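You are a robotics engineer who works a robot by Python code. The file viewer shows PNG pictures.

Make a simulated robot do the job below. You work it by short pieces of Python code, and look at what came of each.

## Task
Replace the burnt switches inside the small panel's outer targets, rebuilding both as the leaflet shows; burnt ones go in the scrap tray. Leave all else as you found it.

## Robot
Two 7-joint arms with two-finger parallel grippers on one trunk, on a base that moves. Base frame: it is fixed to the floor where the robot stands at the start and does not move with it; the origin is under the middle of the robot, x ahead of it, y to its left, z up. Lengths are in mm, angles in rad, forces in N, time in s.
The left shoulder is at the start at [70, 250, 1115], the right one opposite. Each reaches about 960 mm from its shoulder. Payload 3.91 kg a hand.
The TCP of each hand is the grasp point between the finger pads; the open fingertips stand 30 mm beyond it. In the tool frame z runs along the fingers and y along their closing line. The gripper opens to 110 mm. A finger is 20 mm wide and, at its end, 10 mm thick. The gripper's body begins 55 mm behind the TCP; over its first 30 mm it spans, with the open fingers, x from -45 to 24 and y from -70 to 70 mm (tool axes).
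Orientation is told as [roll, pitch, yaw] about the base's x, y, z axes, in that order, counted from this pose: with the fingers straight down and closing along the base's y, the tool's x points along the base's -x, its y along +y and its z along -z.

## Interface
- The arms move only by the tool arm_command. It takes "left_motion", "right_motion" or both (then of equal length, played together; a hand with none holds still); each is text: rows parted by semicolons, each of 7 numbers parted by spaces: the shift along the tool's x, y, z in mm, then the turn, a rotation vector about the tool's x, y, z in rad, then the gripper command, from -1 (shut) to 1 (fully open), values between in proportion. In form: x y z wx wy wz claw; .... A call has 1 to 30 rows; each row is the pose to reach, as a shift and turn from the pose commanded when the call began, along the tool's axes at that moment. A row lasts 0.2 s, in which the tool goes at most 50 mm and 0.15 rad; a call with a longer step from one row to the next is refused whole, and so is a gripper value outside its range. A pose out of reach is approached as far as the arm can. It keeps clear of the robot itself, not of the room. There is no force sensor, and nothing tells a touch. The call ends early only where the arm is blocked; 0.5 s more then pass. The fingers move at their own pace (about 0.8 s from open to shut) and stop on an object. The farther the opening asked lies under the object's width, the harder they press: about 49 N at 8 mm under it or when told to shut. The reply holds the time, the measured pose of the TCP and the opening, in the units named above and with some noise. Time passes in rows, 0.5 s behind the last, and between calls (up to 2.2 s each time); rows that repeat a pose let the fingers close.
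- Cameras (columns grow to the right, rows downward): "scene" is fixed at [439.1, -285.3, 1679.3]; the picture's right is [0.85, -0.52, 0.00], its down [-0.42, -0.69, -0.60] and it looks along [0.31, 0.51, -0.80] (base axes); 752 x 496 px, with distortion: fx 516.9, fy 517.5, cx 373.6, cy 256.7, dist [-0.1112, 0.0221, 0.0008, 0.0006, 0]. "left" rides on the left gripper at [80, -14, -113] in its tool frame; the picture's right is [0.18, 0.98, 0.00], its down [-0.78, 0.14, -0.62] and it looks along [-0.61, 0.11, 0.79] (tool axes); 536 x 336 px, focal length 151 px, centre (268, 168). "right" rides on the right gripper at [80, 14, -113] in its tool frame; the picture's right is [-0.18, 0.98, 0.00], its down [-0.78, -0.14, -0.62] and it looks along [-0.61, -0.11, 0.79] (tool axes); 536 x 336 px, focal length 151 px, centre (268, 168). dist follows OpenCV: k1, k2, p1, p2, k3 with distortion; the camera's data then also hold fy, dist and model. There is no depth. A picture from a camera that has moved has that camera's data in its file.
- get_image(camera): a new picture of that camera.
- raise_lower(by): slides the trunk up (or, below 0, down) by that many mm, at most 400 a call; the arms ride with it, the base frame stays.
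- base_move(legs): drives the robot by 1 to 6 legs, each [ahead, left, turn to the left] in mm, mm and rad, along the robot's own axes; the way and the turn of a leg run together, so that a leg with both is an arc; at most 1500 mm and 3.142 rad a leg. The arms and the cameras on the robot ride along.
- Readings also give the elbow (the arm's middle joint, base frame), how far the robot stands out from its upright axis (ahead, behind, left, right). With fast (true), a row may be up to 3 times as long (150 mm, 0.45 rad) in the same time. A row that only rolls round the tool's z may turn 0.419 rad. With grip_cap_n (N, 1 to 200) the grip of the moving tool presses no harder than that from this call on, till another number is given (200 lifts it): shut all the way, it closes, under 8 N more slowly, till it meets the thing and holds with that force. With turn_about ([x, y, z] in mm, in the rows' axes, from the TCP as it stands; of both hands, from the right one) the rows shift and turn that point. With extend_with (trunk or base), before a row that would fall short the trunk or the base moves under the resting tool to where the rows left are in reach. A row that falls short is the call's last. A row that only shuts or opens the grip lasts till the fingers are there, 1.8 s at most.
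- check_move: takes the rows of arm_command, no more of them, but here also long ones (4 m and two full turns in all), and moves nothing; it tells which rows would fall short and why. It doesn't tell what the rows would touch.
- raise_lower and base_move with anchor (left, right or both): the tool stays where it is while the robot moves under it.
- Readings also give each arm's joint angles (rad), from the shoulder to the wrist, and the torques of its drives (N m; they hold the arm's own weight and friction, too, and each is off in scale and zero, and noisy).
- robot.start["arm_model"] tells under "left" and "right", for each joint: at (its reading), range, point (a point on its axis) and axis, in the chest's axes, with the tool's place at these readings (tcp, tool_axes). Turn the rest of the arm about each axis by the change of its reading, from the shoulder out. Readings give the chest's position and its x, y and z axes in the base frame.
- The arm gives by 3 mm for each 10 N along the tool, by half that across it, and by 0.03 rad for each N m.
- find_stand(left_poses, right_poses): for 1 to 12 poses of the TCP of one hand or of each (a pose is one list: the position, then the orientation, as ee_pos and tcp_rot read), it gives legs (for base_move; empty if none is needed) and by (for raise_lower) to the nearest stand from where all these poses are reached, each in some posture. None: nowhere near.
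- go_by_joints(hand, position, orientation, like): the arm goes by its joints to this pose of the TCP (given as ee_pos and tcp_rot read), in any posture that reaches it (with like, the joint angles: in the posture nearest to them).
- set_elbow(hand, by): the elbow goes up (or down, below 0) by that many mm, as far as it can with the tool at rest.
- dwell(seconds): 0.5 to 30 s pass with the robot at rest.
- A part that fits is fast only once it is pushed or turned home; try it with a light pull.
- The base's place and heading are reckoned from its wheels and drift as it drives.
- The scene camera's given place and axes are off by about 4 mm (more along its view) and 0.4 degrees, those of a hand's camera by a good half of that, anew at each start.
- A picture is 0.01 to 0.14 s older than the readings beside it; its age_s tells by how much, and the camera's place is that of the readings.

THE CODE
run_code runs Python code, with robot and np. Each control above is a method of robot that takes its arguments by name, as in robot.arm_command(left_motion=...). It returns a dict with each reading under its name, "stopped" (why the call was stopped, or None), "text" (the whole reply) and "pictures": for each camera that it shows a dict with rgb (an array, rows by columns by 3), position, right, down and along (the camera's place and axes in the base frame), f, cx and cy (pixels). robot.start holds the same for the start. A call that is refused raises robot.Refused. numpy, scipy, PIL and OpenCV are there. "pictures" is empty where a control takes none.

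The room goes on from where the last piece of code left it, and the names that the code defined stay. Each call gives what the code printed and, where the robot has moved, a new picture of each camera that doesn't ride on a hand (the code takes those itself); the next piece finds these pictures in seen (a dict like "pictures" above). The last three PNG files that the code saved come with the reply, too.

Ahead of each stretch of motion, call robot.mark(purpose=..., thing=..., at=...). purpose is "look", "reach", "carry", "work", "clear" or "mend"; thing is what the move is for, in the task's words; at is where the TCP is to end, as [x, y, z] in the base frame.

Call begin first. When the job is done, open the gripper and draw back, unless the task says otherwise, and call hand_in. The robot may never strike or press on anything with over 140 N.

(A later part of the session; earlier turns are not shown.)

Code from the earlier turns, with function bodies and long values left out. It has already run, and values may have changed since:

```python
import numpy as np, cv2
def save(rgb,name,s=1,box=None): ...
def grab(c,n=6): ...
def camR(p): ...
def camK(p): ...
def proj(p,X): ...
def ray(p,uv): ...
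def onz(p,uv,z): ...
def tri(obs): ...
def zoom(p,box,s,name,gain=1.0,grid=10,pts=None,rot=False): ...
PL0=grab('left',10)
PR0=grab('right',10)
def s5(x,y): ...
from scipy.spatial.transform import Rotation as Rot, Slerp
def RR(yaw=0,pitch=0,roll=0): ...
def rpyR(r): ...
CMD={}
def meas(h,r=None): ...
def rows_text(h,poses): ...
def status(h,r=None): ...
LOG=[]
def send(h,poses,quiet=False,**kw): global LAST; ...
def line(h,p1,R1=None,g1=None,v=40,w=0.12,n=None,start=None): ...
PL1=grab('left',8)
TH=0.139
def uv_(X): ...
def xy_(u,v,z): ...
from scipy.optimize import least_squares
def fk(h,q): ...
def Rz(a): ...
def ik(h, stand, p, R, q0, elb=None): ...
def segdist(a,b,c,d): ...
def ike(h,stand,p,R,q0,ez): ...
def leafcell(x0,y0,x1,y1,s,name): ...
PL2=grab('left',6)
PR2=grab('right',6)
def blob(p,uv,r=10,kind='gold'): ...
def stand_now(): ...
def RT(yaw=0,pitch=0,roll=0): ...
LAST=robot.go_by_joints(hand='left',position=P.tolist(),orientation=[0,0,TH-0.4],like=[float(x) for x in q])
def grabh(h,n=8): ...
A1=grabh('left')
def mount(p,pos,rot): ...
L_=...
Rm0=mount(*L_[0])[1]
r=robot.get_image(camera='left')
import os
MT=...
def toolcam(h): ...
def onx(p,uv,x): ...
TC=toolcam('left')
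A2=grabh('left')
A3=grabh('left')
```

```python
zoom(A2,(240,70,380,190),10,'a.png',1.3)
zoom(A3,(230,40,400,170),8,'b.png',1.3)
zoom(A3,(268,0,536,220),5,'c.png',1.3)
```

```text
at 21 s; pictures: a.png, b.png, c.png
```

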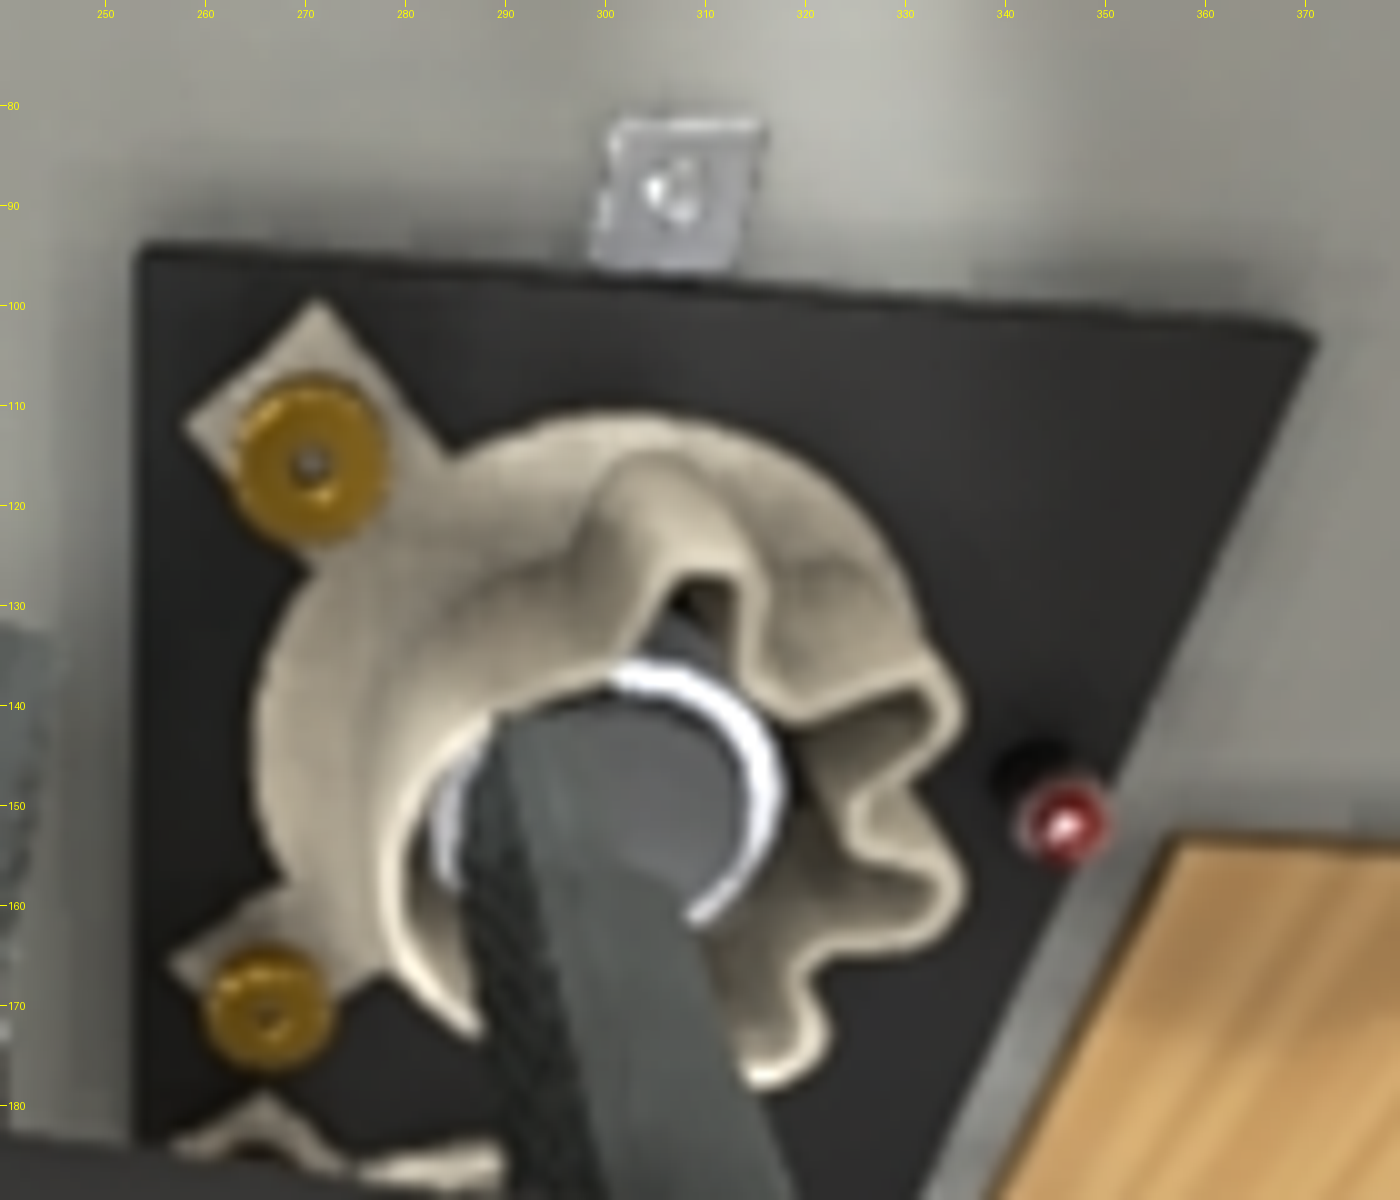

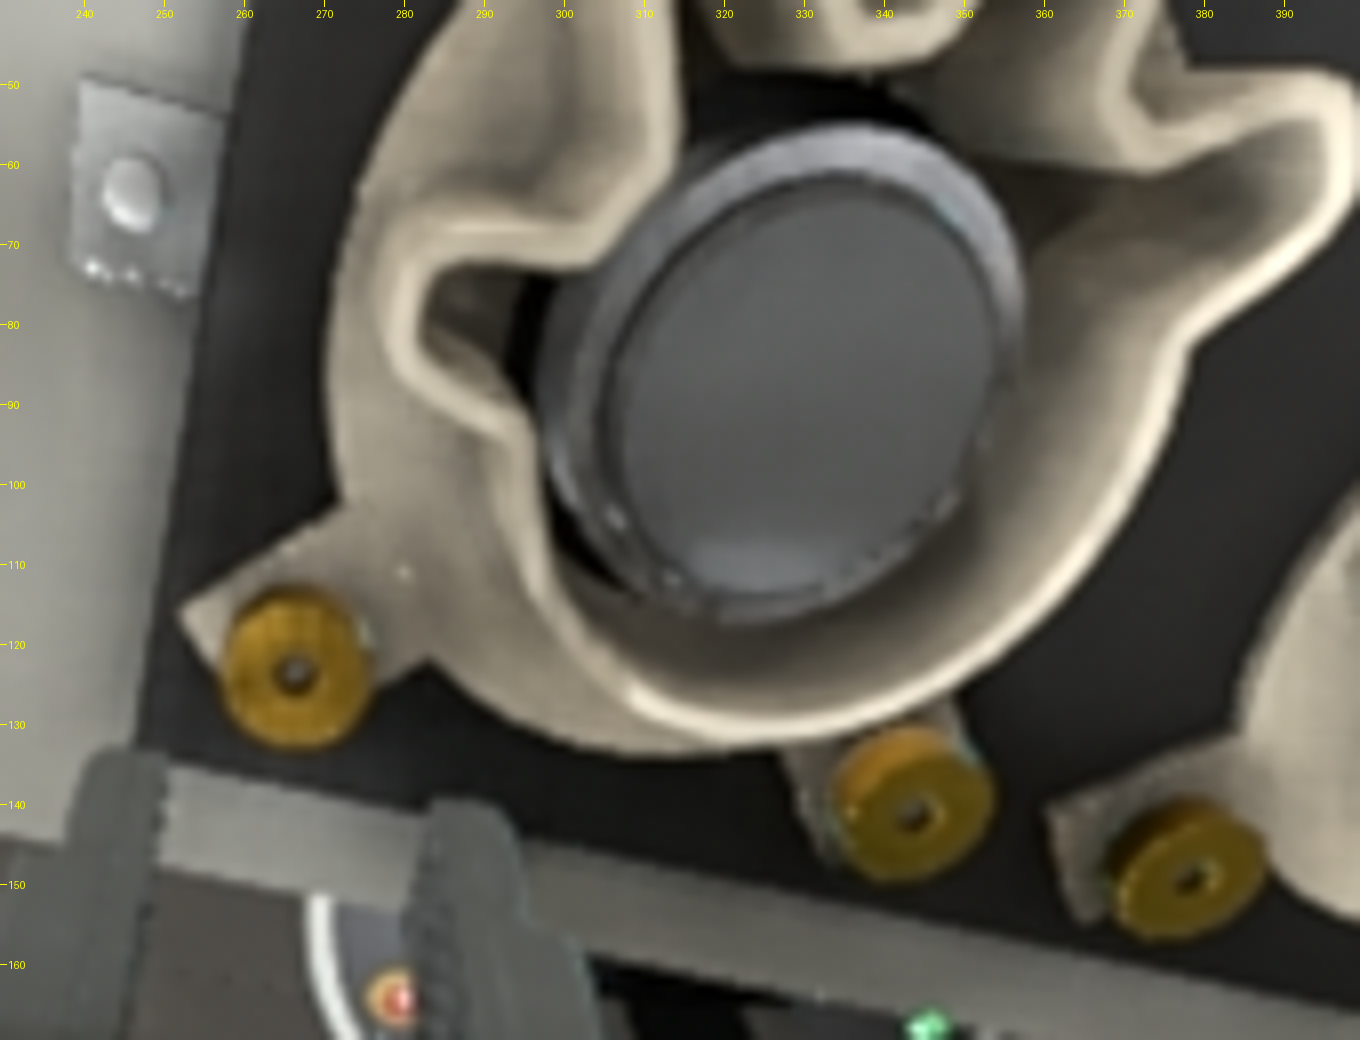

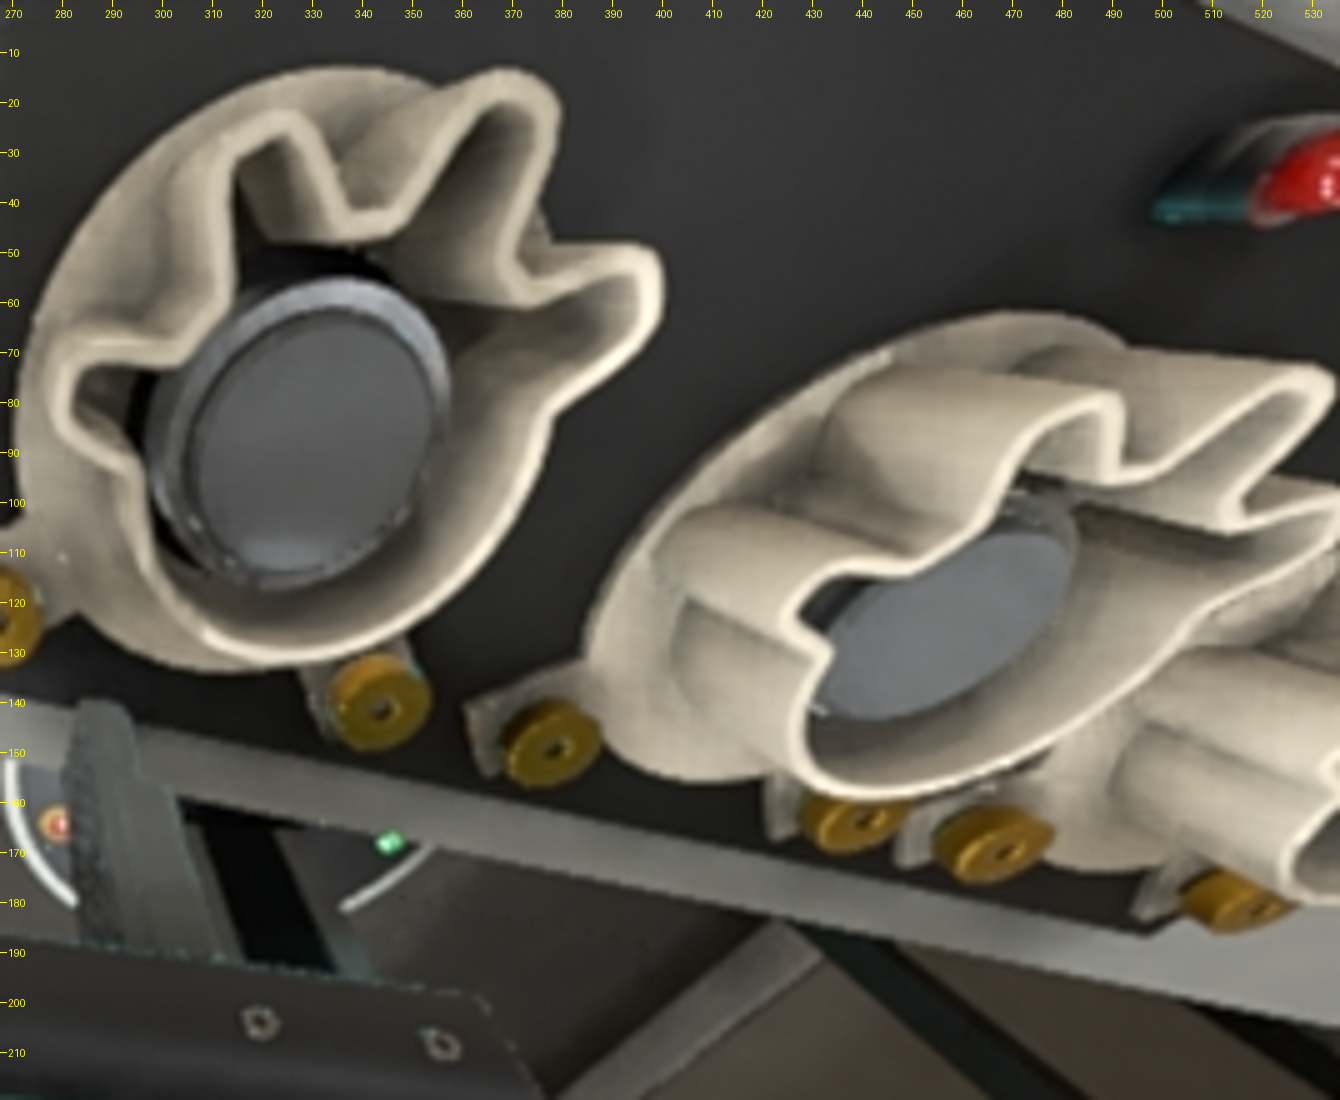

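```python
import re
def rd(text,key):
    m=re.search(key+r': \[([^\]]*)\]',text);return np.array([float(x) for x in m.group(1).split(',')])
A1['tp']=np.array([617.3,607.4,990.8]);A1['tR']=rpyR([-0.001,0,-0.258])
for A,t in ((A2,LOG[-2]),(A3,LOG[-1])):
    A['tp']=rd(t,'left_ee_pos');A['tR']=rpyR(rd(t,'left_tcp_rot'))
    print(A['tR'].T@(A['position']-A['tp']),1000*Rot.from_matrix(A['tR'].T@camR(A).T@Rm0.T).as_rotvec())
MN={'left':(np.array([80.5,-14.5,-112.8]),Rot.from_rotvec([-0.0005,-0.0005,0.0003]).as_matrix()@Rm0),'right':MT['right']}
def toolpose(A):
    # table frame tool pose from both readings
    t,Rm=MN[A['hand']];R2=camR(A).T@Rm.T;p2=A['position']-R2@t
    R=Rot.from_matrix([A['tR'],R2]).mean().as_matrix();p=(A['tp']+p2)/2
    return Rz(-TH)@p,Rz(-TH)@R
for A in (A1,A2,A3):
    p,R=toolpose(A);print(p,p-Rz(-TH)@A['cmd']['p'],1000*Rot.from_matrix(Rz(TH)@R@A['cmd']['R'].T).as_rotvec())
def pcam(pt,Rt,mt,X):
    Xt=(np.atleast_2d(X)-pt)@Rt;Xc=(Xt-mt[0])@mt[1]
    return 151.2*Xc[:,:2]/Xc[:,2:]+np.array([268.,168.])
OB=[(A1,{'n0':(268.4,111.9),'n1':(211.2,124.1),'n2':(184.8,129.7),'n3':(134.7,140.3),'n4':(112.3,144.8),'n5':(69.7,153.7),'scr':(291.3,129),'led':(257.8,175.6),'cfl':(290.5,170.7)}),
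(A2,{'n0':(270.4,115.8),'n1':(266.1,170.9),'scr':(306.5,88.3),'led':(346,151.8),'cfl':(371.3,103.3)}),
(A3,{'n0':(266.4,123.6),'n1':(343.5,141.4),'n2':(378,149.4),'n3':(440.5,163.6),'n4':(468.5,170),'n5':(520,181.3),'scr':(246,63.5)})]
X0={'n0':(697,516,835),'n1':(697,408,835),'n2':(697,354,835),'n3':(697,246,835),'n4':(697,191,835),'n5':(697,83,835),'scr':(752,553,805),'led':(830,462,840),'cfl':(850,540,815)}
names=list(X0)
FO=[((10,-30,30),(237,131.5)),((10,30,30),(296,141.8)),((10,-16.9,30),(250.3,133.8)),((10,16.9,30),(283.3,139.4))]
def unpack(x):
    mt=(MN['left'][0]+x[:3],Rot.from_rotvec(x[3:6]/1000).as_matrix()@MN['left'][1])
    return mt,x[6:6+6*len(OB)].reshape(-1,6),x[6+6*len(OB):].reshape(-1,3)
for wf in (0,1):
    def f(x):
        mt,dp,X=unpack(x);e=[x[:3]/2.5,x[3:6]/4.,(dp[:,:3]/0.6).ravel(),(dp[:,3:]/1.5).ravel()]
        for (A,o),d in zip(OB,dp):
            p,R=toolpose(A);p=p+d[:3];R=Rot.from_rotvec(d[3:]/1000).as_matrix()@R
            for k,uv in o.items(): e.append((pcam(p,R,mt,X[names.index(k)])[0]-uv)/0.35)
        e.append((X[1:6,2]-X[0,2])/0.3)
        for P_,uv in FO: e.append(wf*(pcam(np.zeros(3),np.eye(3),mt,np.array(P_,float))[0]-uv)/0.5)
        return np.concatenate(e)
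    s=least_squares(f,np.r_[np.zeros(6+6*len(OB)),np.array([X0[k] for k in names],float).ravel()])
    mt,dp,X=unpack(s.x);print('cost',s.cost,'mount',s.x[:6]);print(dp);print(dict(zip(names,X.round(1).tolist())))
    print([ (pcam(np.zeros(3),np.eye(3),mt,np.array(P_,float))[0]-uv).round(1).tolist() for P_,uv in FO])
    print('sd',np.sqrt(np.diag(np.linalg.inv(s.jac.T@s.jac)))[[0,1,2,3,4,5,24,25,26]])
```

```text
[  78.5  -14.3 -111.4] [-2.8 -0.7  2.2]
[  79.1  -14.5 -114.1] [ 0.7 -0.5 -1.7]
[694.9 515.9 989.9] [-0.1 -0.1 -0.1] [-1.3 -0.9  3.2]
[695.6 517.1 950.5] [-1.4  0.1  0.5] [2.9 2.9 5. ]
[696.1 517.  903.7] [-0.9  0.  -1.3] [-2.5  0.6  2. ]
cost 4.99258897226998 mount [-0.3  3.5 -0.   3.5 -1.  -0.7]
[[-0.1 -0.  -0.  -0.7  0.1  0.5]
 [ 0.3  0.1  0.2  0.1 -0.3  0.2]
 [-0.2 -0.  -0.1  0.2  0.1 -0.7]]
{'n0': [702.0, 517.5, 827.7], 'n1': [700.8, 407.3, 827.7], 'n2': [700.3, 352.3, 827.8], 'n3': [699.0, 240.9, 827.7], 'n4': [698.6, 186.5, 827.7], 'n5': [698.1, 76.2, 827.7], 'scr': [757.0, 554.6, 797.7], 'led': [843.8, 460.3, 827.4], 'cfl': [866.4, 539.1, 802.2]}
[[0.7, 0.8], [-1.2, 0.0], [0.2, 0.6], [-0.5, 0.4]]
sd [1.5 0.6 2.5 1.9 3.3 4.  0.6 0.5 4.4]
cost 7.2543996016920556 mount [-2.1  3.4  2.2  2.6  0.3 -1.4]
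[[-0.2  0.  -0.3 -0.5  0.2  0.4]
 [ 0.3  0.1  0.1  0.1 -0.3  0.2]
 [-0.1 -0.1  0.1  0.1  0.1 -0.6]]
{'n0': [701.9, 517.5, 829.3], 'n1': [700.8, 409.2, 829.3], 'n2': [700.2, 355.1, 829.3], 'n3': [699.1, 245.6, 829.2], 'n4': [698.7, 192.1, 829.3], 'n5': [698.3, 83.7, 829.2], 'scr': [755.9, 553.9, 800.1], 'led': [841.2, 461.4, 829.4], 'cfl': [863.2, 538.9, 805.0]}
[[0.3, 0.2], [-0.5, -0.3], [0.1, 0.1], [-0.1, 0.0]]
sd [0.8 0.4 1.2 1.7 3.2 3.7 0.5 0.5 1.7]
at 21 s; pictures: none, as the robot has not moved
```

```python
MC={'left':mt,'right':MN['right']}
for (A,o),d in zip(OB,dp): A['dp']=d
def tpose(A):
    p,R=toolpose(A);d=A.get('dp',np.zeros(6));return p+d[:3],Rot.from_rotvec(d[3:]/1000).as_matrix()@R
def view(A):
    p,R=tpose(A);t,Rm=MC[A['hand']];Rc=R@Rm
    return dict(position=p+R@t,right=Rc[:,0],down=Rc[:,1],along=Rc[:,2],f=151.2,cx=268.,cy=168.,rgb=A['rgb'])
def grabh(h,n=6):
    ps=[robot.get_image(camera=h)['pictures'][h] for i in range(n)]
    p=dict(ps[-1]); p['rgb']=np.mean([q['rgb'].astype(float) for q in ps],0)
    p['tp'],p['tR']=meas(h);p['gap']=LAST[h+'_finger_gap']
    p['cmd']=dict(CMD[h]);p['hand']=h
    return p
V1,V2,V3=view(A1),view(A2),view(A3)
print('tab',tri([(V1,(279.5,107)),(V2,(271.2,99.3)),(V3,(251.8,116.3))]))
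print('tab2',tri([(V1,(266,97.5)),(V2,(257.7,112))]))
print('tooth +v',tri([(V1,(274.3,148)),(V2,(310,125.5)),(V3,(280,80))]))
print('tooth +u',tri([(V1,(252,173)),(V2,(334.5,158)),(V3,(372,16.5))]))
def circ(c,r,z,n=72):
    a=np.linspace(0,2*np.pi,n,endpoint=False);return np.c_[c[0]+r*np.cos(a),c[1]+r*np.sin(a),np.full(n,z)]
def fitcircle(obs,x0):
    def f(x):
        e=[]
        for Vv,pts in obs:
            X=onz(Vv,pts,x[2]);e.append(np.linalg.norm(X[:,:2]-x[:2],axis=1)-x[3])
        return np.concatenate(e)
    s=least_squares(f,x0);return s.x,s.fun
print('cap',fitcircle([(V1,[(247,135.8),(259,146),(248,158.8),(239,155.5)]),(V3,[(333,62),(306.5,90),(324,113),(353,83),(346,104),(315,71)]),(V2,[(303,139.3),(313.8,149),(309,159)])],[755,462,835,22]))
print('wall top mid',fitcircle([(V1,[(247,133.2),(256,136.5),(261,141.5)]),(V3,[(298,112),(309,126.5),(325,130.5),(345,126.5),(360,115),(372,99),(376.5,86)]),(V2,[(278.5,158),(281,147.5),(286,142),(281,167)])],[755,462,860,36]))
print('flange',fitcircle([(V1,[(246,111.2),(277.5,142),(219,137),(232,114.7),(273,127)]),(V3,[(270,87),(280,47),(310,19.5),(337,13),(310,134),(292,129)]),(V2,[(264.5,143),(302,110.6),(325,121),(268,131)])],[755,462,810,58]))
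```

```text
tab (array([701.9, 537.7, 815.1]), [array([-0.1, -0.1]), array([0. , 0.2]), array([-0.4, -0.2])])
tab2 (array([681.5, 517.4, 813.7]), [array([-0.,  0.]), array([-0., -0.])])
tooth +v (array([756.3, 517.1, 861.6]), [array([ 0.3, -0.5]), array([0., 1.]), array([-0.3, -0.7])])
tooth +u (array([812.6, 458.6, 851. ]), [array([ 0.6, -0.6]), array([-0.6,  1.2]), array([ 0.5, -2.5])])
cap (array([755.9, 462.6, 842.1,  24.3]), array([ 0.6, -0.3,  2.7,  1.7, -0.2, -0.6, -1.1, -1.3,  1. ,  0.4,  0.9, -1.1, -2.6]))
wall top mid (array([755.3, 461.4, 856.1,  37.4]), array([-0.7, -0.5, -1.3,  0.1,  0.4, -0.4,  0.6, -0.2,  0.3,  0.1, -0.8,  1.3,  1.7, -0.6]))
flange (array([755.3, 463.1, 816.2,  60.5]), array([ 0.3,  0.2,  0.2, -0. , -1.5, -0.2,  1.2, -0.1, -0.4,  0. ,  0.1, -0. ,  0.9, -0.5, -0.2]))
at 21 s; pictures: none, as the robot has not moved
```

```python
def W(p): return xy_(*p)
def cur(h): return Rz(-TH)@CMD[h]['p']
def grip(h,g,n=1,**kw):
    return send(h,[(CMD[h]['p'],CMD[h]['R'],g)]*n,**kw)
N0=np.array([701.9,517.5]);ZN=849.
robot.mark(purpose='reach',thing='left target, outer nut',at=W([*N0,ZN]).tolist())
a=line('left',W([*N0,870]),RT(-3.7),34,w=0.14)
b=line('left',W([*N0,ZN]),start=a[-1],n=3)
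send('left',a+b)
B1=grabh('left')
zoom(B1,(200,80,340,200),8,'a.png',1.4,pts=proj(view(B1),circ(N0,12,829.3,16)))
```

```text
left t 22.7 pos [622.2 609.1 850.1] rot [0.003, -0.002, 2.723] err [-1.2 -0.7  1.1] rerr(mrad) [-1.9  3.   0.8] gap 33.6 stopped None
   q [1.494, 1.159, -2.154, 2.196, 1.124, -1.077, -2.688] tq [15.17, 3.23, 6.13, 4.74, -0.24, 0.26, 0.06] elbow [400.7, 845.5, 1223.9]
at 23 s; pictures: scene, a.png
```

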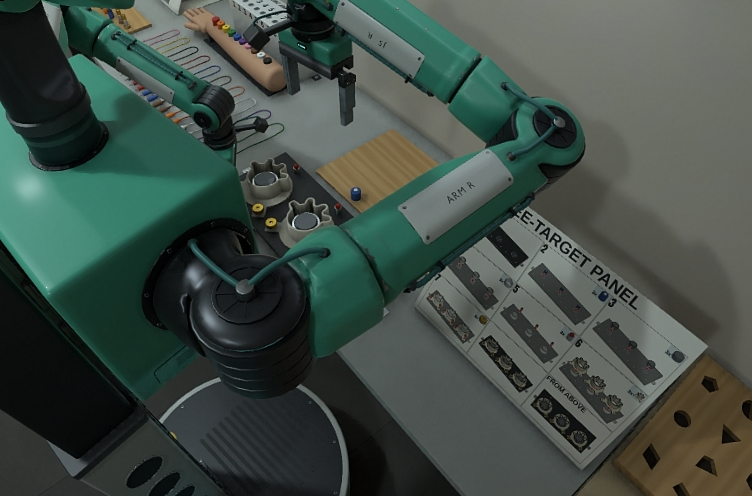

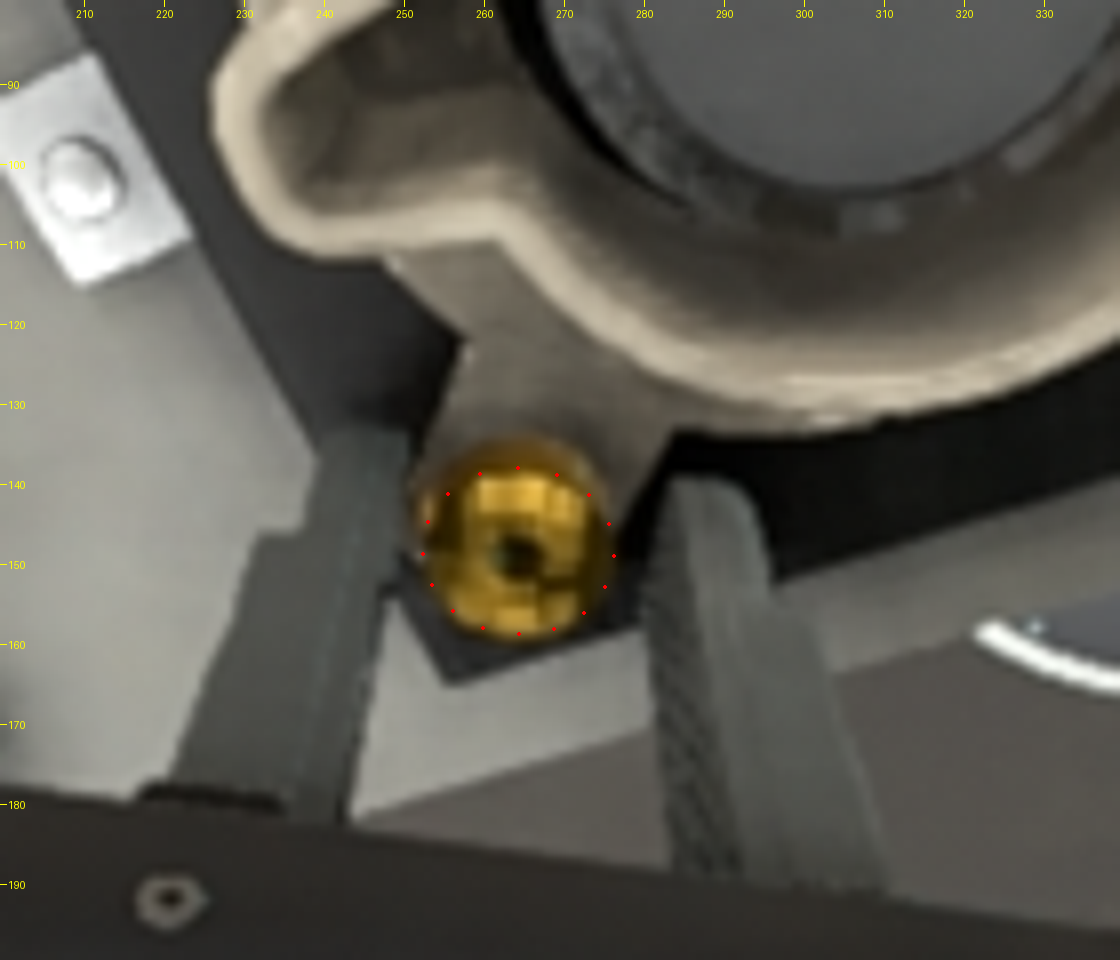

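```python
def intool(A,uv,z):
    p,R=tpose(A);return (onz(view(A),[uv],z)[0]-p)@R
print(intool(B1,(264.3,148.9),829.3))
robot.mark(purpose='work',thing='left target, outer nut',at=W([*N0,ZN]).tolist())
grip('left',0)
B2=grabh('left')
def spin(h,dyaw,dz=0,step=0.35,g=None):
    n=max(1,int(np.ceil(abs(dyaw)/step)));p0,Ra,g0=CMD[h]['p'],CMD[h]['R'],CMD[h]['g']
    return [(p0+np.array([0,0,dz*i/n]),Rz(dyaw*i/n)@Ra,g0 if g is None else g) for i in range(1,n+1)]
send('left',spin('left',1.5,0,0.25))
B3=grabh('left')
zoom(B2,(200,80,340,200),6,'a.png',1.4)
zoom(B3,(200,80,340,200),6,'b.png',1.4)
```

```text
[ 0.9 -1.1 20.7]
left t 23.2 pos [622.7 610.7 849.7] rot [-0.002, -0.003, 2.724] err [-0.7  0.9  0.7] rerr(mrad) [3.  1.9 1.8] gap 23.1 stopped None
   q [1.494, 1.159, -2.154, 2.197, 1.115, -1.079, -2.681] tq [13.84, 2.9, 5.06, 7.79, 0.77, 0.78, -0.06] elbow [400.7, 845.5, 1223.9]
left t 24.8 pos [623.8 609.7 849.8] rot [-0.001, 0.001, -2.059] err [ 0.4 -0.1  0.8] rerr(mrad) [1.4 0.4 2. ] gap 21.9 stopped None
   q [1.368, 1.183, -2.005, 2.197, 1.103, -1.131, -1.208] tq [13.3, 7.12, 4.92, 6.63, 0.73, -0.63, 0.07] elbow [390.4, 843.6, 1207.0]
at 25 s; pictures: scene, a.png, b.png
```

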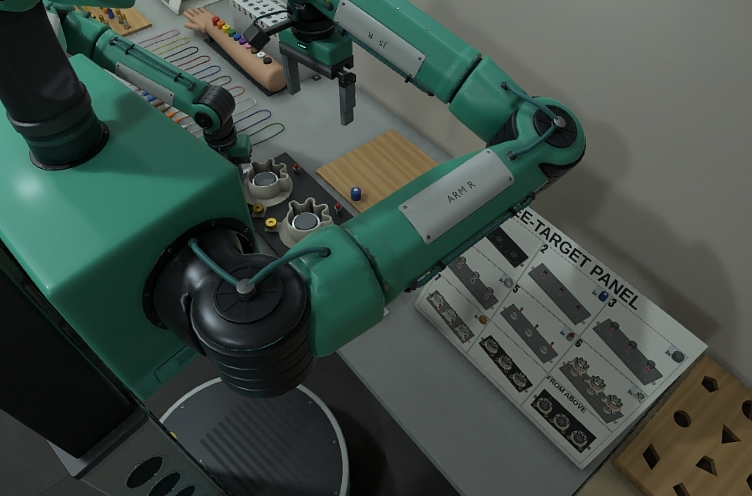

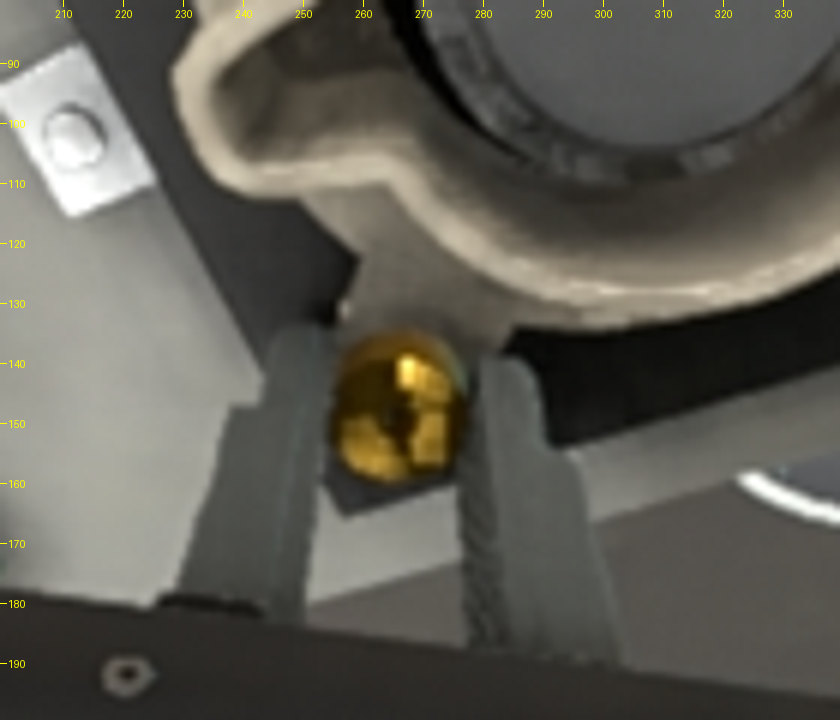

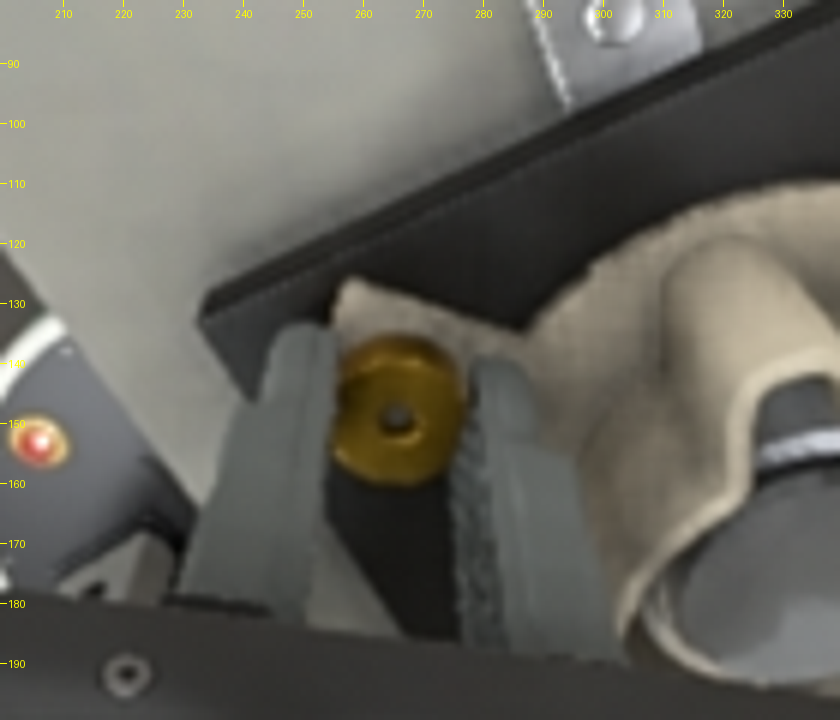

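```python
def rep(A):
    p,R=toolpose(A);c=Rz(-TH)@A['cmd']['p'];print('   tool',p,'dev',p-c,'rdev',1000*Rot.from_matrix(Rz(TH)@R@A['cmd']['R'].T).as_rotvec())
rep(B1);rep(B2);rep(B3)
send('left',spin('left',1.5,3.5,0.3))
B4=grabh('left');rep(B4)
zoom(B4,(200,80,340,200),6,'a.png',1.4)
```

```text
tool [700.6 517.1 850. ] dev [-1.3 -0.4  1. ] rdev [-2.6  2.9 -0.2]
   tool [700.8 518.6 849.4] dev [-1.1  1.1  0.4] rdev [4.2 1.1 1.2]
   tool [702.4 516.4 849.6] dev [ 0.5 -1.1  0.6] rdev [1.8 0.  1.7]
left t 26.3 pos [625.4 609.4 850. ] rot [0.002, -0.002, -0.559] err [ 2.  -0.4 -2.5] rerr(mrad) [ 0.6 -2.8  2. ] gap 21.9 stopped None
   q [1.251, 1.199, -1.864, 2.197, 1.094, -1.176, 0.269] tq [14.09, 9.3, 5.87, 10.57, 1.58, -0.71, 0.02] elbow [379.2, 839.4, 1194.0]
   tool [703.3 516.7 850.2] dev [ 1.4 -0.8 -2.3] rdev [ 0.9 -2.4  3.1]
at 26 s; pictures: scene, a.png
```

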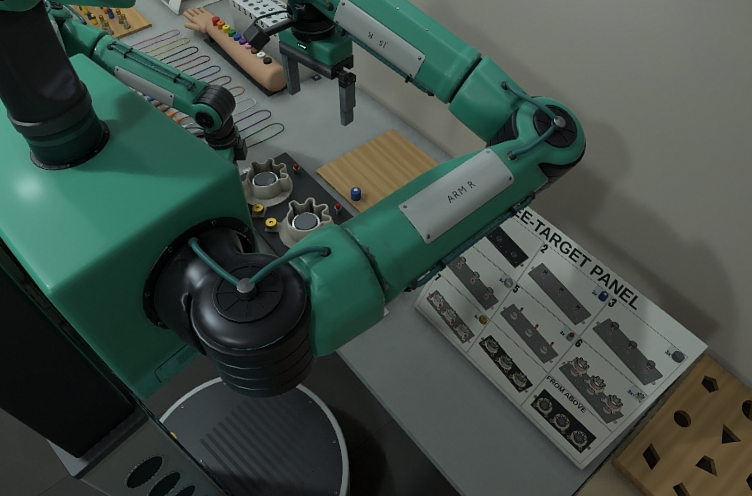

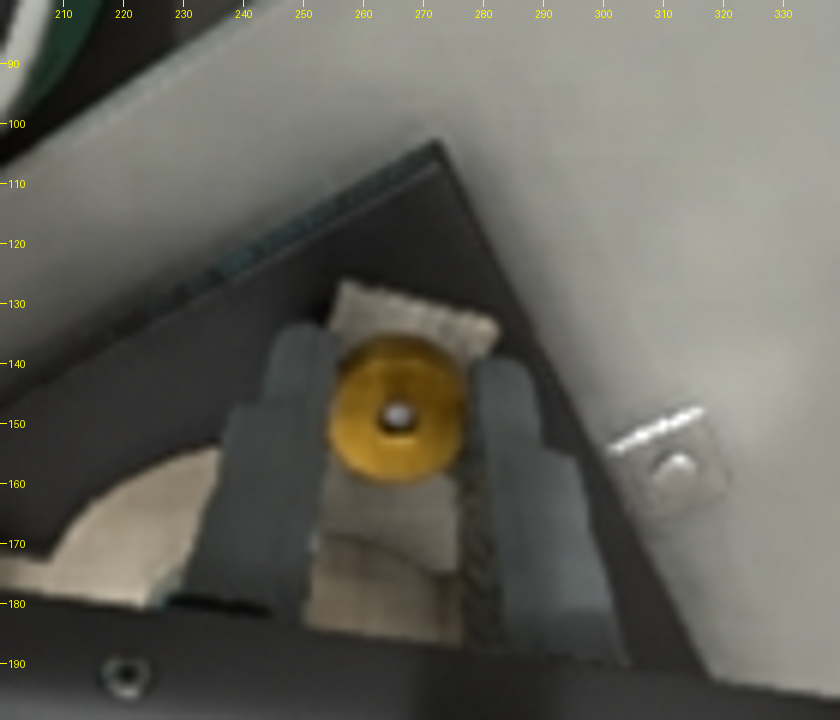

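```python
send('left',spin('left',2.6,0.5,0.38))
B5=grabh('left');rep(B5)
zoom(B5,(200,80,340,200),6,'a.png',1.4)
```

```text
left t 28.0 pos [623.5 611.3 851.5] rot [0.0, -0.003, 2.04] err [ 0.1  1.5 -1.5] rerr(mrad) [2.7 1.4 1. ] gap 21.9 stopped None
   q [1.044, 1.216, -1.623, 2.199, 1.079, -1.253, 2.822] tq [14.34, 11.31, 7.12, 10.76, 1.16, 0.2, -0.02] elbow [359.6, 839.6, 1167.7]
   tool [701.5 518.5 851.1] dev [-0.4  1.  -1.9] rdev [2.2 1.3 1.5]
at 28 s; pictures: scene, a.png
```

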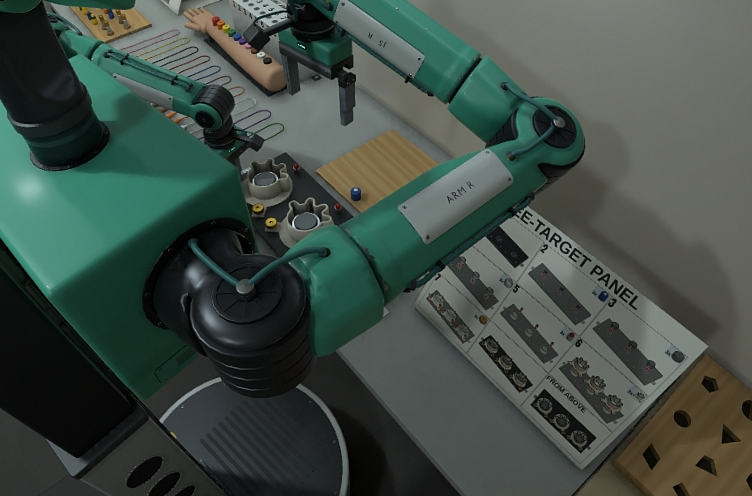

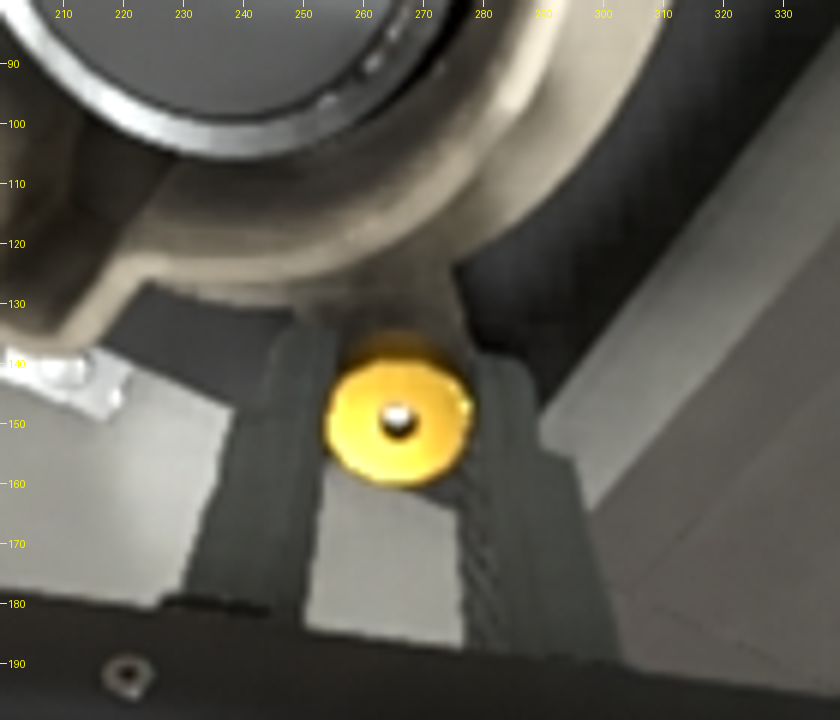

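```python
from scipy.ndimage import map_coordinates, gaussian_filter
M0=dict(uc=754.3,vc=299.5,psi=-0.009,P=163.5,nu=54.5,front=-82.,back=107.,hl=240.,zt=798.,zp=808.,zf=815.,rf=60.5,rn=12.,zn=829.3,znb=819.,tw=14.,te=91.)
STATE={'guard':[1,1,1],'nut':[1]*6}
def pw(M,x,y,z):
    c,s=np.cos(M['psi']),np.sin(M['psi']);x=np.asarray(x,float);y=np.asarray(y,float)
    return np.stack([M['uc']+c*x-s*y,M['vc']+s*x+c*y,z+0*x],-1)
def tc(M,k): return pw(M,0,(1-k)*M['P'],0)[:2]
def nc(M,i): return pw(M,-M['nu'],(1-i//2)*M['P']+(1 if i%2==0 else -1)*M['nu'],0)[:2]
def samples(M,st):
    # returns list of (xy local, normal local, ztop, zbot, channel, polarity(+: brighter outside))
    L=[]
    t=np.linspace(.01,.99,120);y=(2*t-1)*M['hl']
    L.append((M['front']+0*y,y,-1+0*y,0*y,M['zp'],M['zt'],0,1));L.append((M['back']+0*y,y,1+0*y,0*y,M['zp'],M['zt'],0,1))
    t=np.linspace(.02,.98,50);t=t[np.abs(t-.43)>.1];x=M['front']+t*(M['back']-M['front'])
    for s in(1,-1): L.append((x,s*M['hl']+0*x,0*x,s+0*x,M['zp'],M['zt'],0,1))
    a=np.radians(np.r_[np.arange(-116,117,4),np.arange(154,207,4)])
    for k in range(3):
        if not st['guard'][k]: continue
        y0=(1-k)*M['P']
        L.append((M['rf']*np.cos(a),y0+M['rf']*np.sin(a),np.cos(a),np.sin(a),M['zf'],M['zp'],0,-1))
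        for s in(1,-1):
            d=np.array([-1,s])/2**.5;e=np.array([d[1],-d[0]])
            t=np.linspace(0.1,.9,8);r=M['rf']+t*(M['te']-M['rf'])
            for s2 in(1,-1): L.append((r*d[0]+s2*M['tw']*e[0],y0+r*d[1]+s2*M['tw']*e[1],s2*e[0]+0*r,s2*e[1]+0*r,M['zf'],M['zp'],0,-1))
            w=(2*t-1)*M['tw'];L.append((M['te']*d[0]+w*e[0],y0+M['te']*d[1]+w*e[1],d[0]+0*w,d[1]+0*w,M['zf'],M['zp'],0,-1))
    a=np.radians(np.arange(0,360,12))
    for i in range(6):
        if not st['nut'][i]==1: continue
        L.append((-M['nu']+M['rn']*np.cos(a),(1-i//2)*M['P']+(1 if i%2==0 else -1)*M['nu']+M['rn']*np.sin(a),np.cos(a),np.sin(a),M['zn'],M['znb'],1,-1))
    cat=lambda j:np.concatenate([l[j]+0*l[0] for l in L])
    x,y,nx,ny,zt,zb,ch,po=[cat(j) for j in range(8)]
    c,s=np.cos(M['psi']),np.sin(M['psi'])
    return pw(M,x,y,0)[:,:2],np.c_[c*nx-s*ny,s*nx+c*ny],zt,zb,ch,po
def occl(M,st):
    O=[]
    for k in range(3):
        c=tc(M,k);O.append((c,32,846))
        if st['guard'][k]:
            O.append((c,42,862))
            for a in(90,45,0,-45): O.append((c+49*np.array([np.cos(np.radians(a)),np.sin(np.radians(a))]),13,862))
        O.append((c+np.array([86,0]),10,842))
    for i in range(6):
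        if st['nut'][i]: O.append((nc(M,i),14.5,833))
    return O
def handmask(A,mt=None):
    h=A['hand'];mt=mt or MC[h];m=np.zeros((336,536),np.uint8);g=A.get('gap',A['cmd']['g'])/2
    def hull(P):
        uv=pcam(np.zeros(3),np.eye(3),mt,np.array(P,float));cv2.fillConvexPoly(m,cv2.convexHull(np.round(uv).astype(np.int32)),1)
    for s in(1,-1):
        hull([(x,s*(g+y),z) for x in(-11,11) for y in(0,11) for z in(31,0)]);hull([(x,s*(g+y),z) for x in(-12,12) for y in(0,17) for z in(3,-50)])
    if A.get('held'): hull(A['held'])
    poly=np.array([(166,172),(364,197),(384,228),(418,290),(400,336),(120,336),(86,280),(138,205)]) if h=='left' else np.array([(162,197),(386,171),(408,205),(472,300),(440,336),(100,336),(102,305),(143,230)])
    cv2.fillPoly(m,[poly.astype(np.int32)],1)
    return cv2.dilate(m,np.ones((7,7),np.uint8))
def chans(A):
    if 'ch' not in A:
        rgb=A['rgb'];A['ch']=[gaussian_filter(rgb.mean(2),0.5),gaussian_filter(rgb[...,0]-rgb[...,2],0.5)]
    return A['ch']
def findedge(img,uv,n,pol,rng):
    s=np.arange(-rng-1,rng+1.01,0.25);P=uv[:,None]+s[None,:,None]*n[:,None]
    I=map_coordinates(img,[P[...,1],P[...,0]],order=3,mode='nearest')
    G=(I[:,4:]-I[:,:-4]);s=s[2:-2]
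    G=G*pol[:,None] if pol is not None else np.abs(G)
    j=np.argmax(G,1);ok=(j>0)&(j<len(s)-1);j=np.clip(j,1,len(s)-2);i=np.arange(len(j))
    a,b,c=G[i,j-1],G[i,j],G[i,j+1];d=0.5*(a-c)/np.minimum(a-2*b+c,-1e-9)
    return uv+(s[j]+0.25*np.clip(d,-1,1))[:,None]*n,b*ok
def extract(A,M,mt,rng):
    st=A['st'];p,R=tpose(A);o=p+R@mt[0]
    xy,n,zt,zb,ch,po=samples(M,st);top=((o[:2]-xy)*n).sum(1)<0
    X=np.c_[xy,np.where(top,zt,zb)];ok=((X-o)@(R@mt[1])[:,2])>30
    uv=pcam(p,R,mt,X);T=pcam(p,R,mt,X+np.c_[-n[:,1],n[:,0],0*zt]*.5)-uv;N=pcam(p,R,mt,X+np.c_[n,0*zt]*.5)-uv
    nn=np.c_[T[:,1],-T[:,0]];nn/=np.linalg.norm(nn,axis=1,keepdims=True);nn*=np.sign((nn*N).sum(1))[:,None]
    ok&=(uv[:,0]>5)&(uv[:,0]<530)&(uv[:,1]>5)&(uv[:,1]<330)
    m=handmask(A,mt);ui=np.clip(np.round(uv).astype(int),0,[535,335]);ok&=m[ui[:,1],ui[:,0]]==0
    for c,r,z in occl(M,st):
        t=np.clip((z-X[:,2])/(o[2]-X[:,2]),0,1);d=(o[:2]-xy)*t[:,None]
        s=np.clip(((c-xy)*d).sum(1)/((d*d).sum(1)+1e-9),0,1);hit=np.linalg.norm(xy+s[:,None]*d-c,axis=1)<r
        hit&=~((ch==1)&(np.linalg.norm(xy-c,axis=1)<14));ok&=~hit
    E=np.zeros_like(uv);S=np.zeros(len(uv))
    for c in(0,1):
        k=ok&(ch==c)
        if k.any(): E[k],S[k]=findedge(chans(A)[c],uv[k],nn[k],po[k],rng)
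    ok&=S>8
    return dict(ok=ok,top=top[ok],E=E[ok],n=nn[ok])
def bundle(As,M,keys=(),hands=(),rngs=(4,2.5,1.5),sp=0.7,sr=2.0,verbose=True):
    M=dict(M);keys=list(keys)
    for rng in rngs:
        ex=[extract(A,M,MC[A['hand']],rng) for A in As];base=[toolpose(A) for A in As]
        def un(x):
            Mm=dict(M);Mm.update(zip(keys,x[:len(keys)]));j=len(keys);mts=dict(MC)
            for h in hands: mts[h]=(MN[h][0]+x[j:j+3],Rot.from_rotvec(x[j+3:j+6]/1000).as_matrix()@MN[h][1]);j+=6
            return Mm,mts,x[len(keys):j],x[j:].reshape(-1,6)
        def f(x):
            Mm,mts,dm,dp=un(x);e=[];cache={}
            for A,q,d,(p,R) in zip(As,ex,dp,base):
                kk=str(A['st'])
                if kk not in cache: cache[kk]=samples(Mm,A['st'])
                xy,n,zt,zb,ch,po=cache[kk];k=q['ok'];X=np.c_[xy[k],np.where(q['top'],zt[k],zb[k])]
                r=((pcam(p+d[:3],Rot.from_rotvec(d[3:]/1000).as_matrix()@R,mts[A['hand']],X)-q['E'])*q['n']).sum(1)
                c=0.2*rng;e.append(np.sign(r)*c*np.sqrt(np.log1p((r/c)**2))/0.5);q['r']=r
            e+=[(dp[:,:3]/sp).ravel(),(dp[:,3:]/sr).ravel(),(dm.reshape(-1,6)/np.array([2.5]*3+[4.]*3)).ravel(),np.array([(Mm[k]-M0[k])/10 for k in keys])]
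            for h in hands:
                for P_,uv in FOS.get(h,[]): e.append((pcam(np.zeros(3),np.eye(3),mts[h],np.array(P_,float))[0]-uv)/0.5)
            return np.concatenate(e)
        x0=np.concatenate([[M[k] for k in keys]]+[np.r_[MC[h][0]-MN[h][0],1000*Rot.from_matrix(MC[h][1]@MN[h][1].T).as_rotvec()] for h in hands]+[A.get('dp',np.zeros(6)) for A in As])
        s=least_squares(f,x0,x_scale='jac',max_nfev=25);f(s.x)
        M,mts,dm,dp=un(s.x);MC.update(mts)
        for A,d,q in zip(As,dp,ex): A['dp']=d;A['ex']=q
    sd=np.sqrt(np.diag(np.linalg.pinv(s.jac.T@s.jac)))[-6*len(As):].reshape(-1,6)
    if verbose:
        if hands: print('mount',dm)
        if keys: print({k:round(M[k],4 if k=='psi' else 2) for k in keys})
        for A,q,s_ in zip(As,ex,sd):
            p,R=tpose(A);c=Rz(-TH)@A['cmd']['p'];tip=p+R[:,2]*20
            print('n',len(q['r']),'mad %.2f'%np.median(np.abs(q['r'])),'tool',p.round(2),'dev',p-c,'rdev',1000*Rot.from_matrix(Rz(TH)@R@A['cmd']['R'].T).as_rotvec(),'dp',A['dp'][:3],'sd',s_[:3])
    return M
FOS={'left':FO}
import copy
for A in(A1,A2,A3,B1): A['st']=copy.deepcopy(STATE)
for A in(B2,B3,B4,B5): A['st']={'guard':[1,1,1],'nut':[2,1,1,1,1,1]}
AS=[A1,A2,A3,B1,B2,B3,B4,B5]
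MM=bundle(AS,M0,keys=list(M0),hands=['left'],rngs=(5,3,2,1.5))
zoom(A1,(40,70,320,210),5,'a.png',1.2,pts=A1['ex']['E'])
zoom(B5,(0,0,536,220),3,'b.png',1.2,pts=B5['ex']['E'])
zoom(B4,(0,0,536,220),3,'c.png',1.2,pts=B4['ex']['E'])
```

```text
mount [ 0.4  2.7  0.4  0.1 -7.7 -1.3]
{'uc': np.float64(755.0), 'vc': np.float64(297.77), 'psi': np.float64(-0.0088), 'P': np.float64(164.28), 'nu': np.float64(54.84), 'front': np.float64(-83.28), 'back': np.float64(103.17), 'hl': np.float64(243.23), 'zt': np.float64(798.17), 'zp': np.float64(812.6), 'zf': np.float64(817.49), 'rf': np.float64(60.67), 'rn': np.float64(11.67), 'zn': np.float64(831.83), 'znb': np.float64(822.77), 'tw': np.float64(13.84), 'te': np.float64(91.28)}
n 488 mad 0.23 tool [694.5 516.  989.2] dev [-0.5 -0.  -0.8] rdev [-2.8 -1.2  3. ] dp [-0.4  0.1 -0.7] sd [0.5 0.4 0.5]
n 238 mad 0.09 tool [696.1 517.3 950. ] dev [-0.9  0.3 -0. ] rdev [3.3 2.4 5.2] dp [ 0.5  0.2 -0.5] sd [0.4 0.4 0.5]
n 390 mad 0.15 tool [696.5 516.9 903.8] dev [-0.5 -0.1 -1.2] rdev [-4.9  2.1  0.9] dp [ 0.5 -0.1  0.1] sd [0.4 0.3 0.3]
n 164 mad 0.09 tool [700.  517.1 850. ] dev [-1.9 -0.4  1. ] rdev [-2.8  3.1 -0.3] dp [-0.6 -0.   0. ] sd [0.4 0.3 0.4]
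n 144 mad 0.08 tool [701.1 518.3 849.9] dev [-0.7  0.8  0.9] rdev [3.2 0.2 1.6] dp [ 0.4 -0.3  0.5] sd [0.4 0.3 0.4]
n 142 mad 0.06 tool [701.6 516.8 849.8] dev [-0.3 -0.7  0.8] rdev [2.4 0.4 0.9] dp [-0.8  0.3  0.2] sd [0.4 0.3 0.4]
n 228 mad 0.14 tool [703.1 516.9 850.8] dev [ 1.2 -0.6 -1.7] rdev [-0.  -2.5  4.3] dp [-0.3  0.2  0.7] sd [0.4 0.4 0.5]
n 101 mad 0.10 tool [702.2 518.2 850.8] dev [ 0.4  0.7 -2.2] rdev [2.7 0.5 2.2] dp [ 0.8 -0.3 -0.2] sd [0.4 0.4 0.4]
at 28 s; pictures: a.png, b.png, c.png
```

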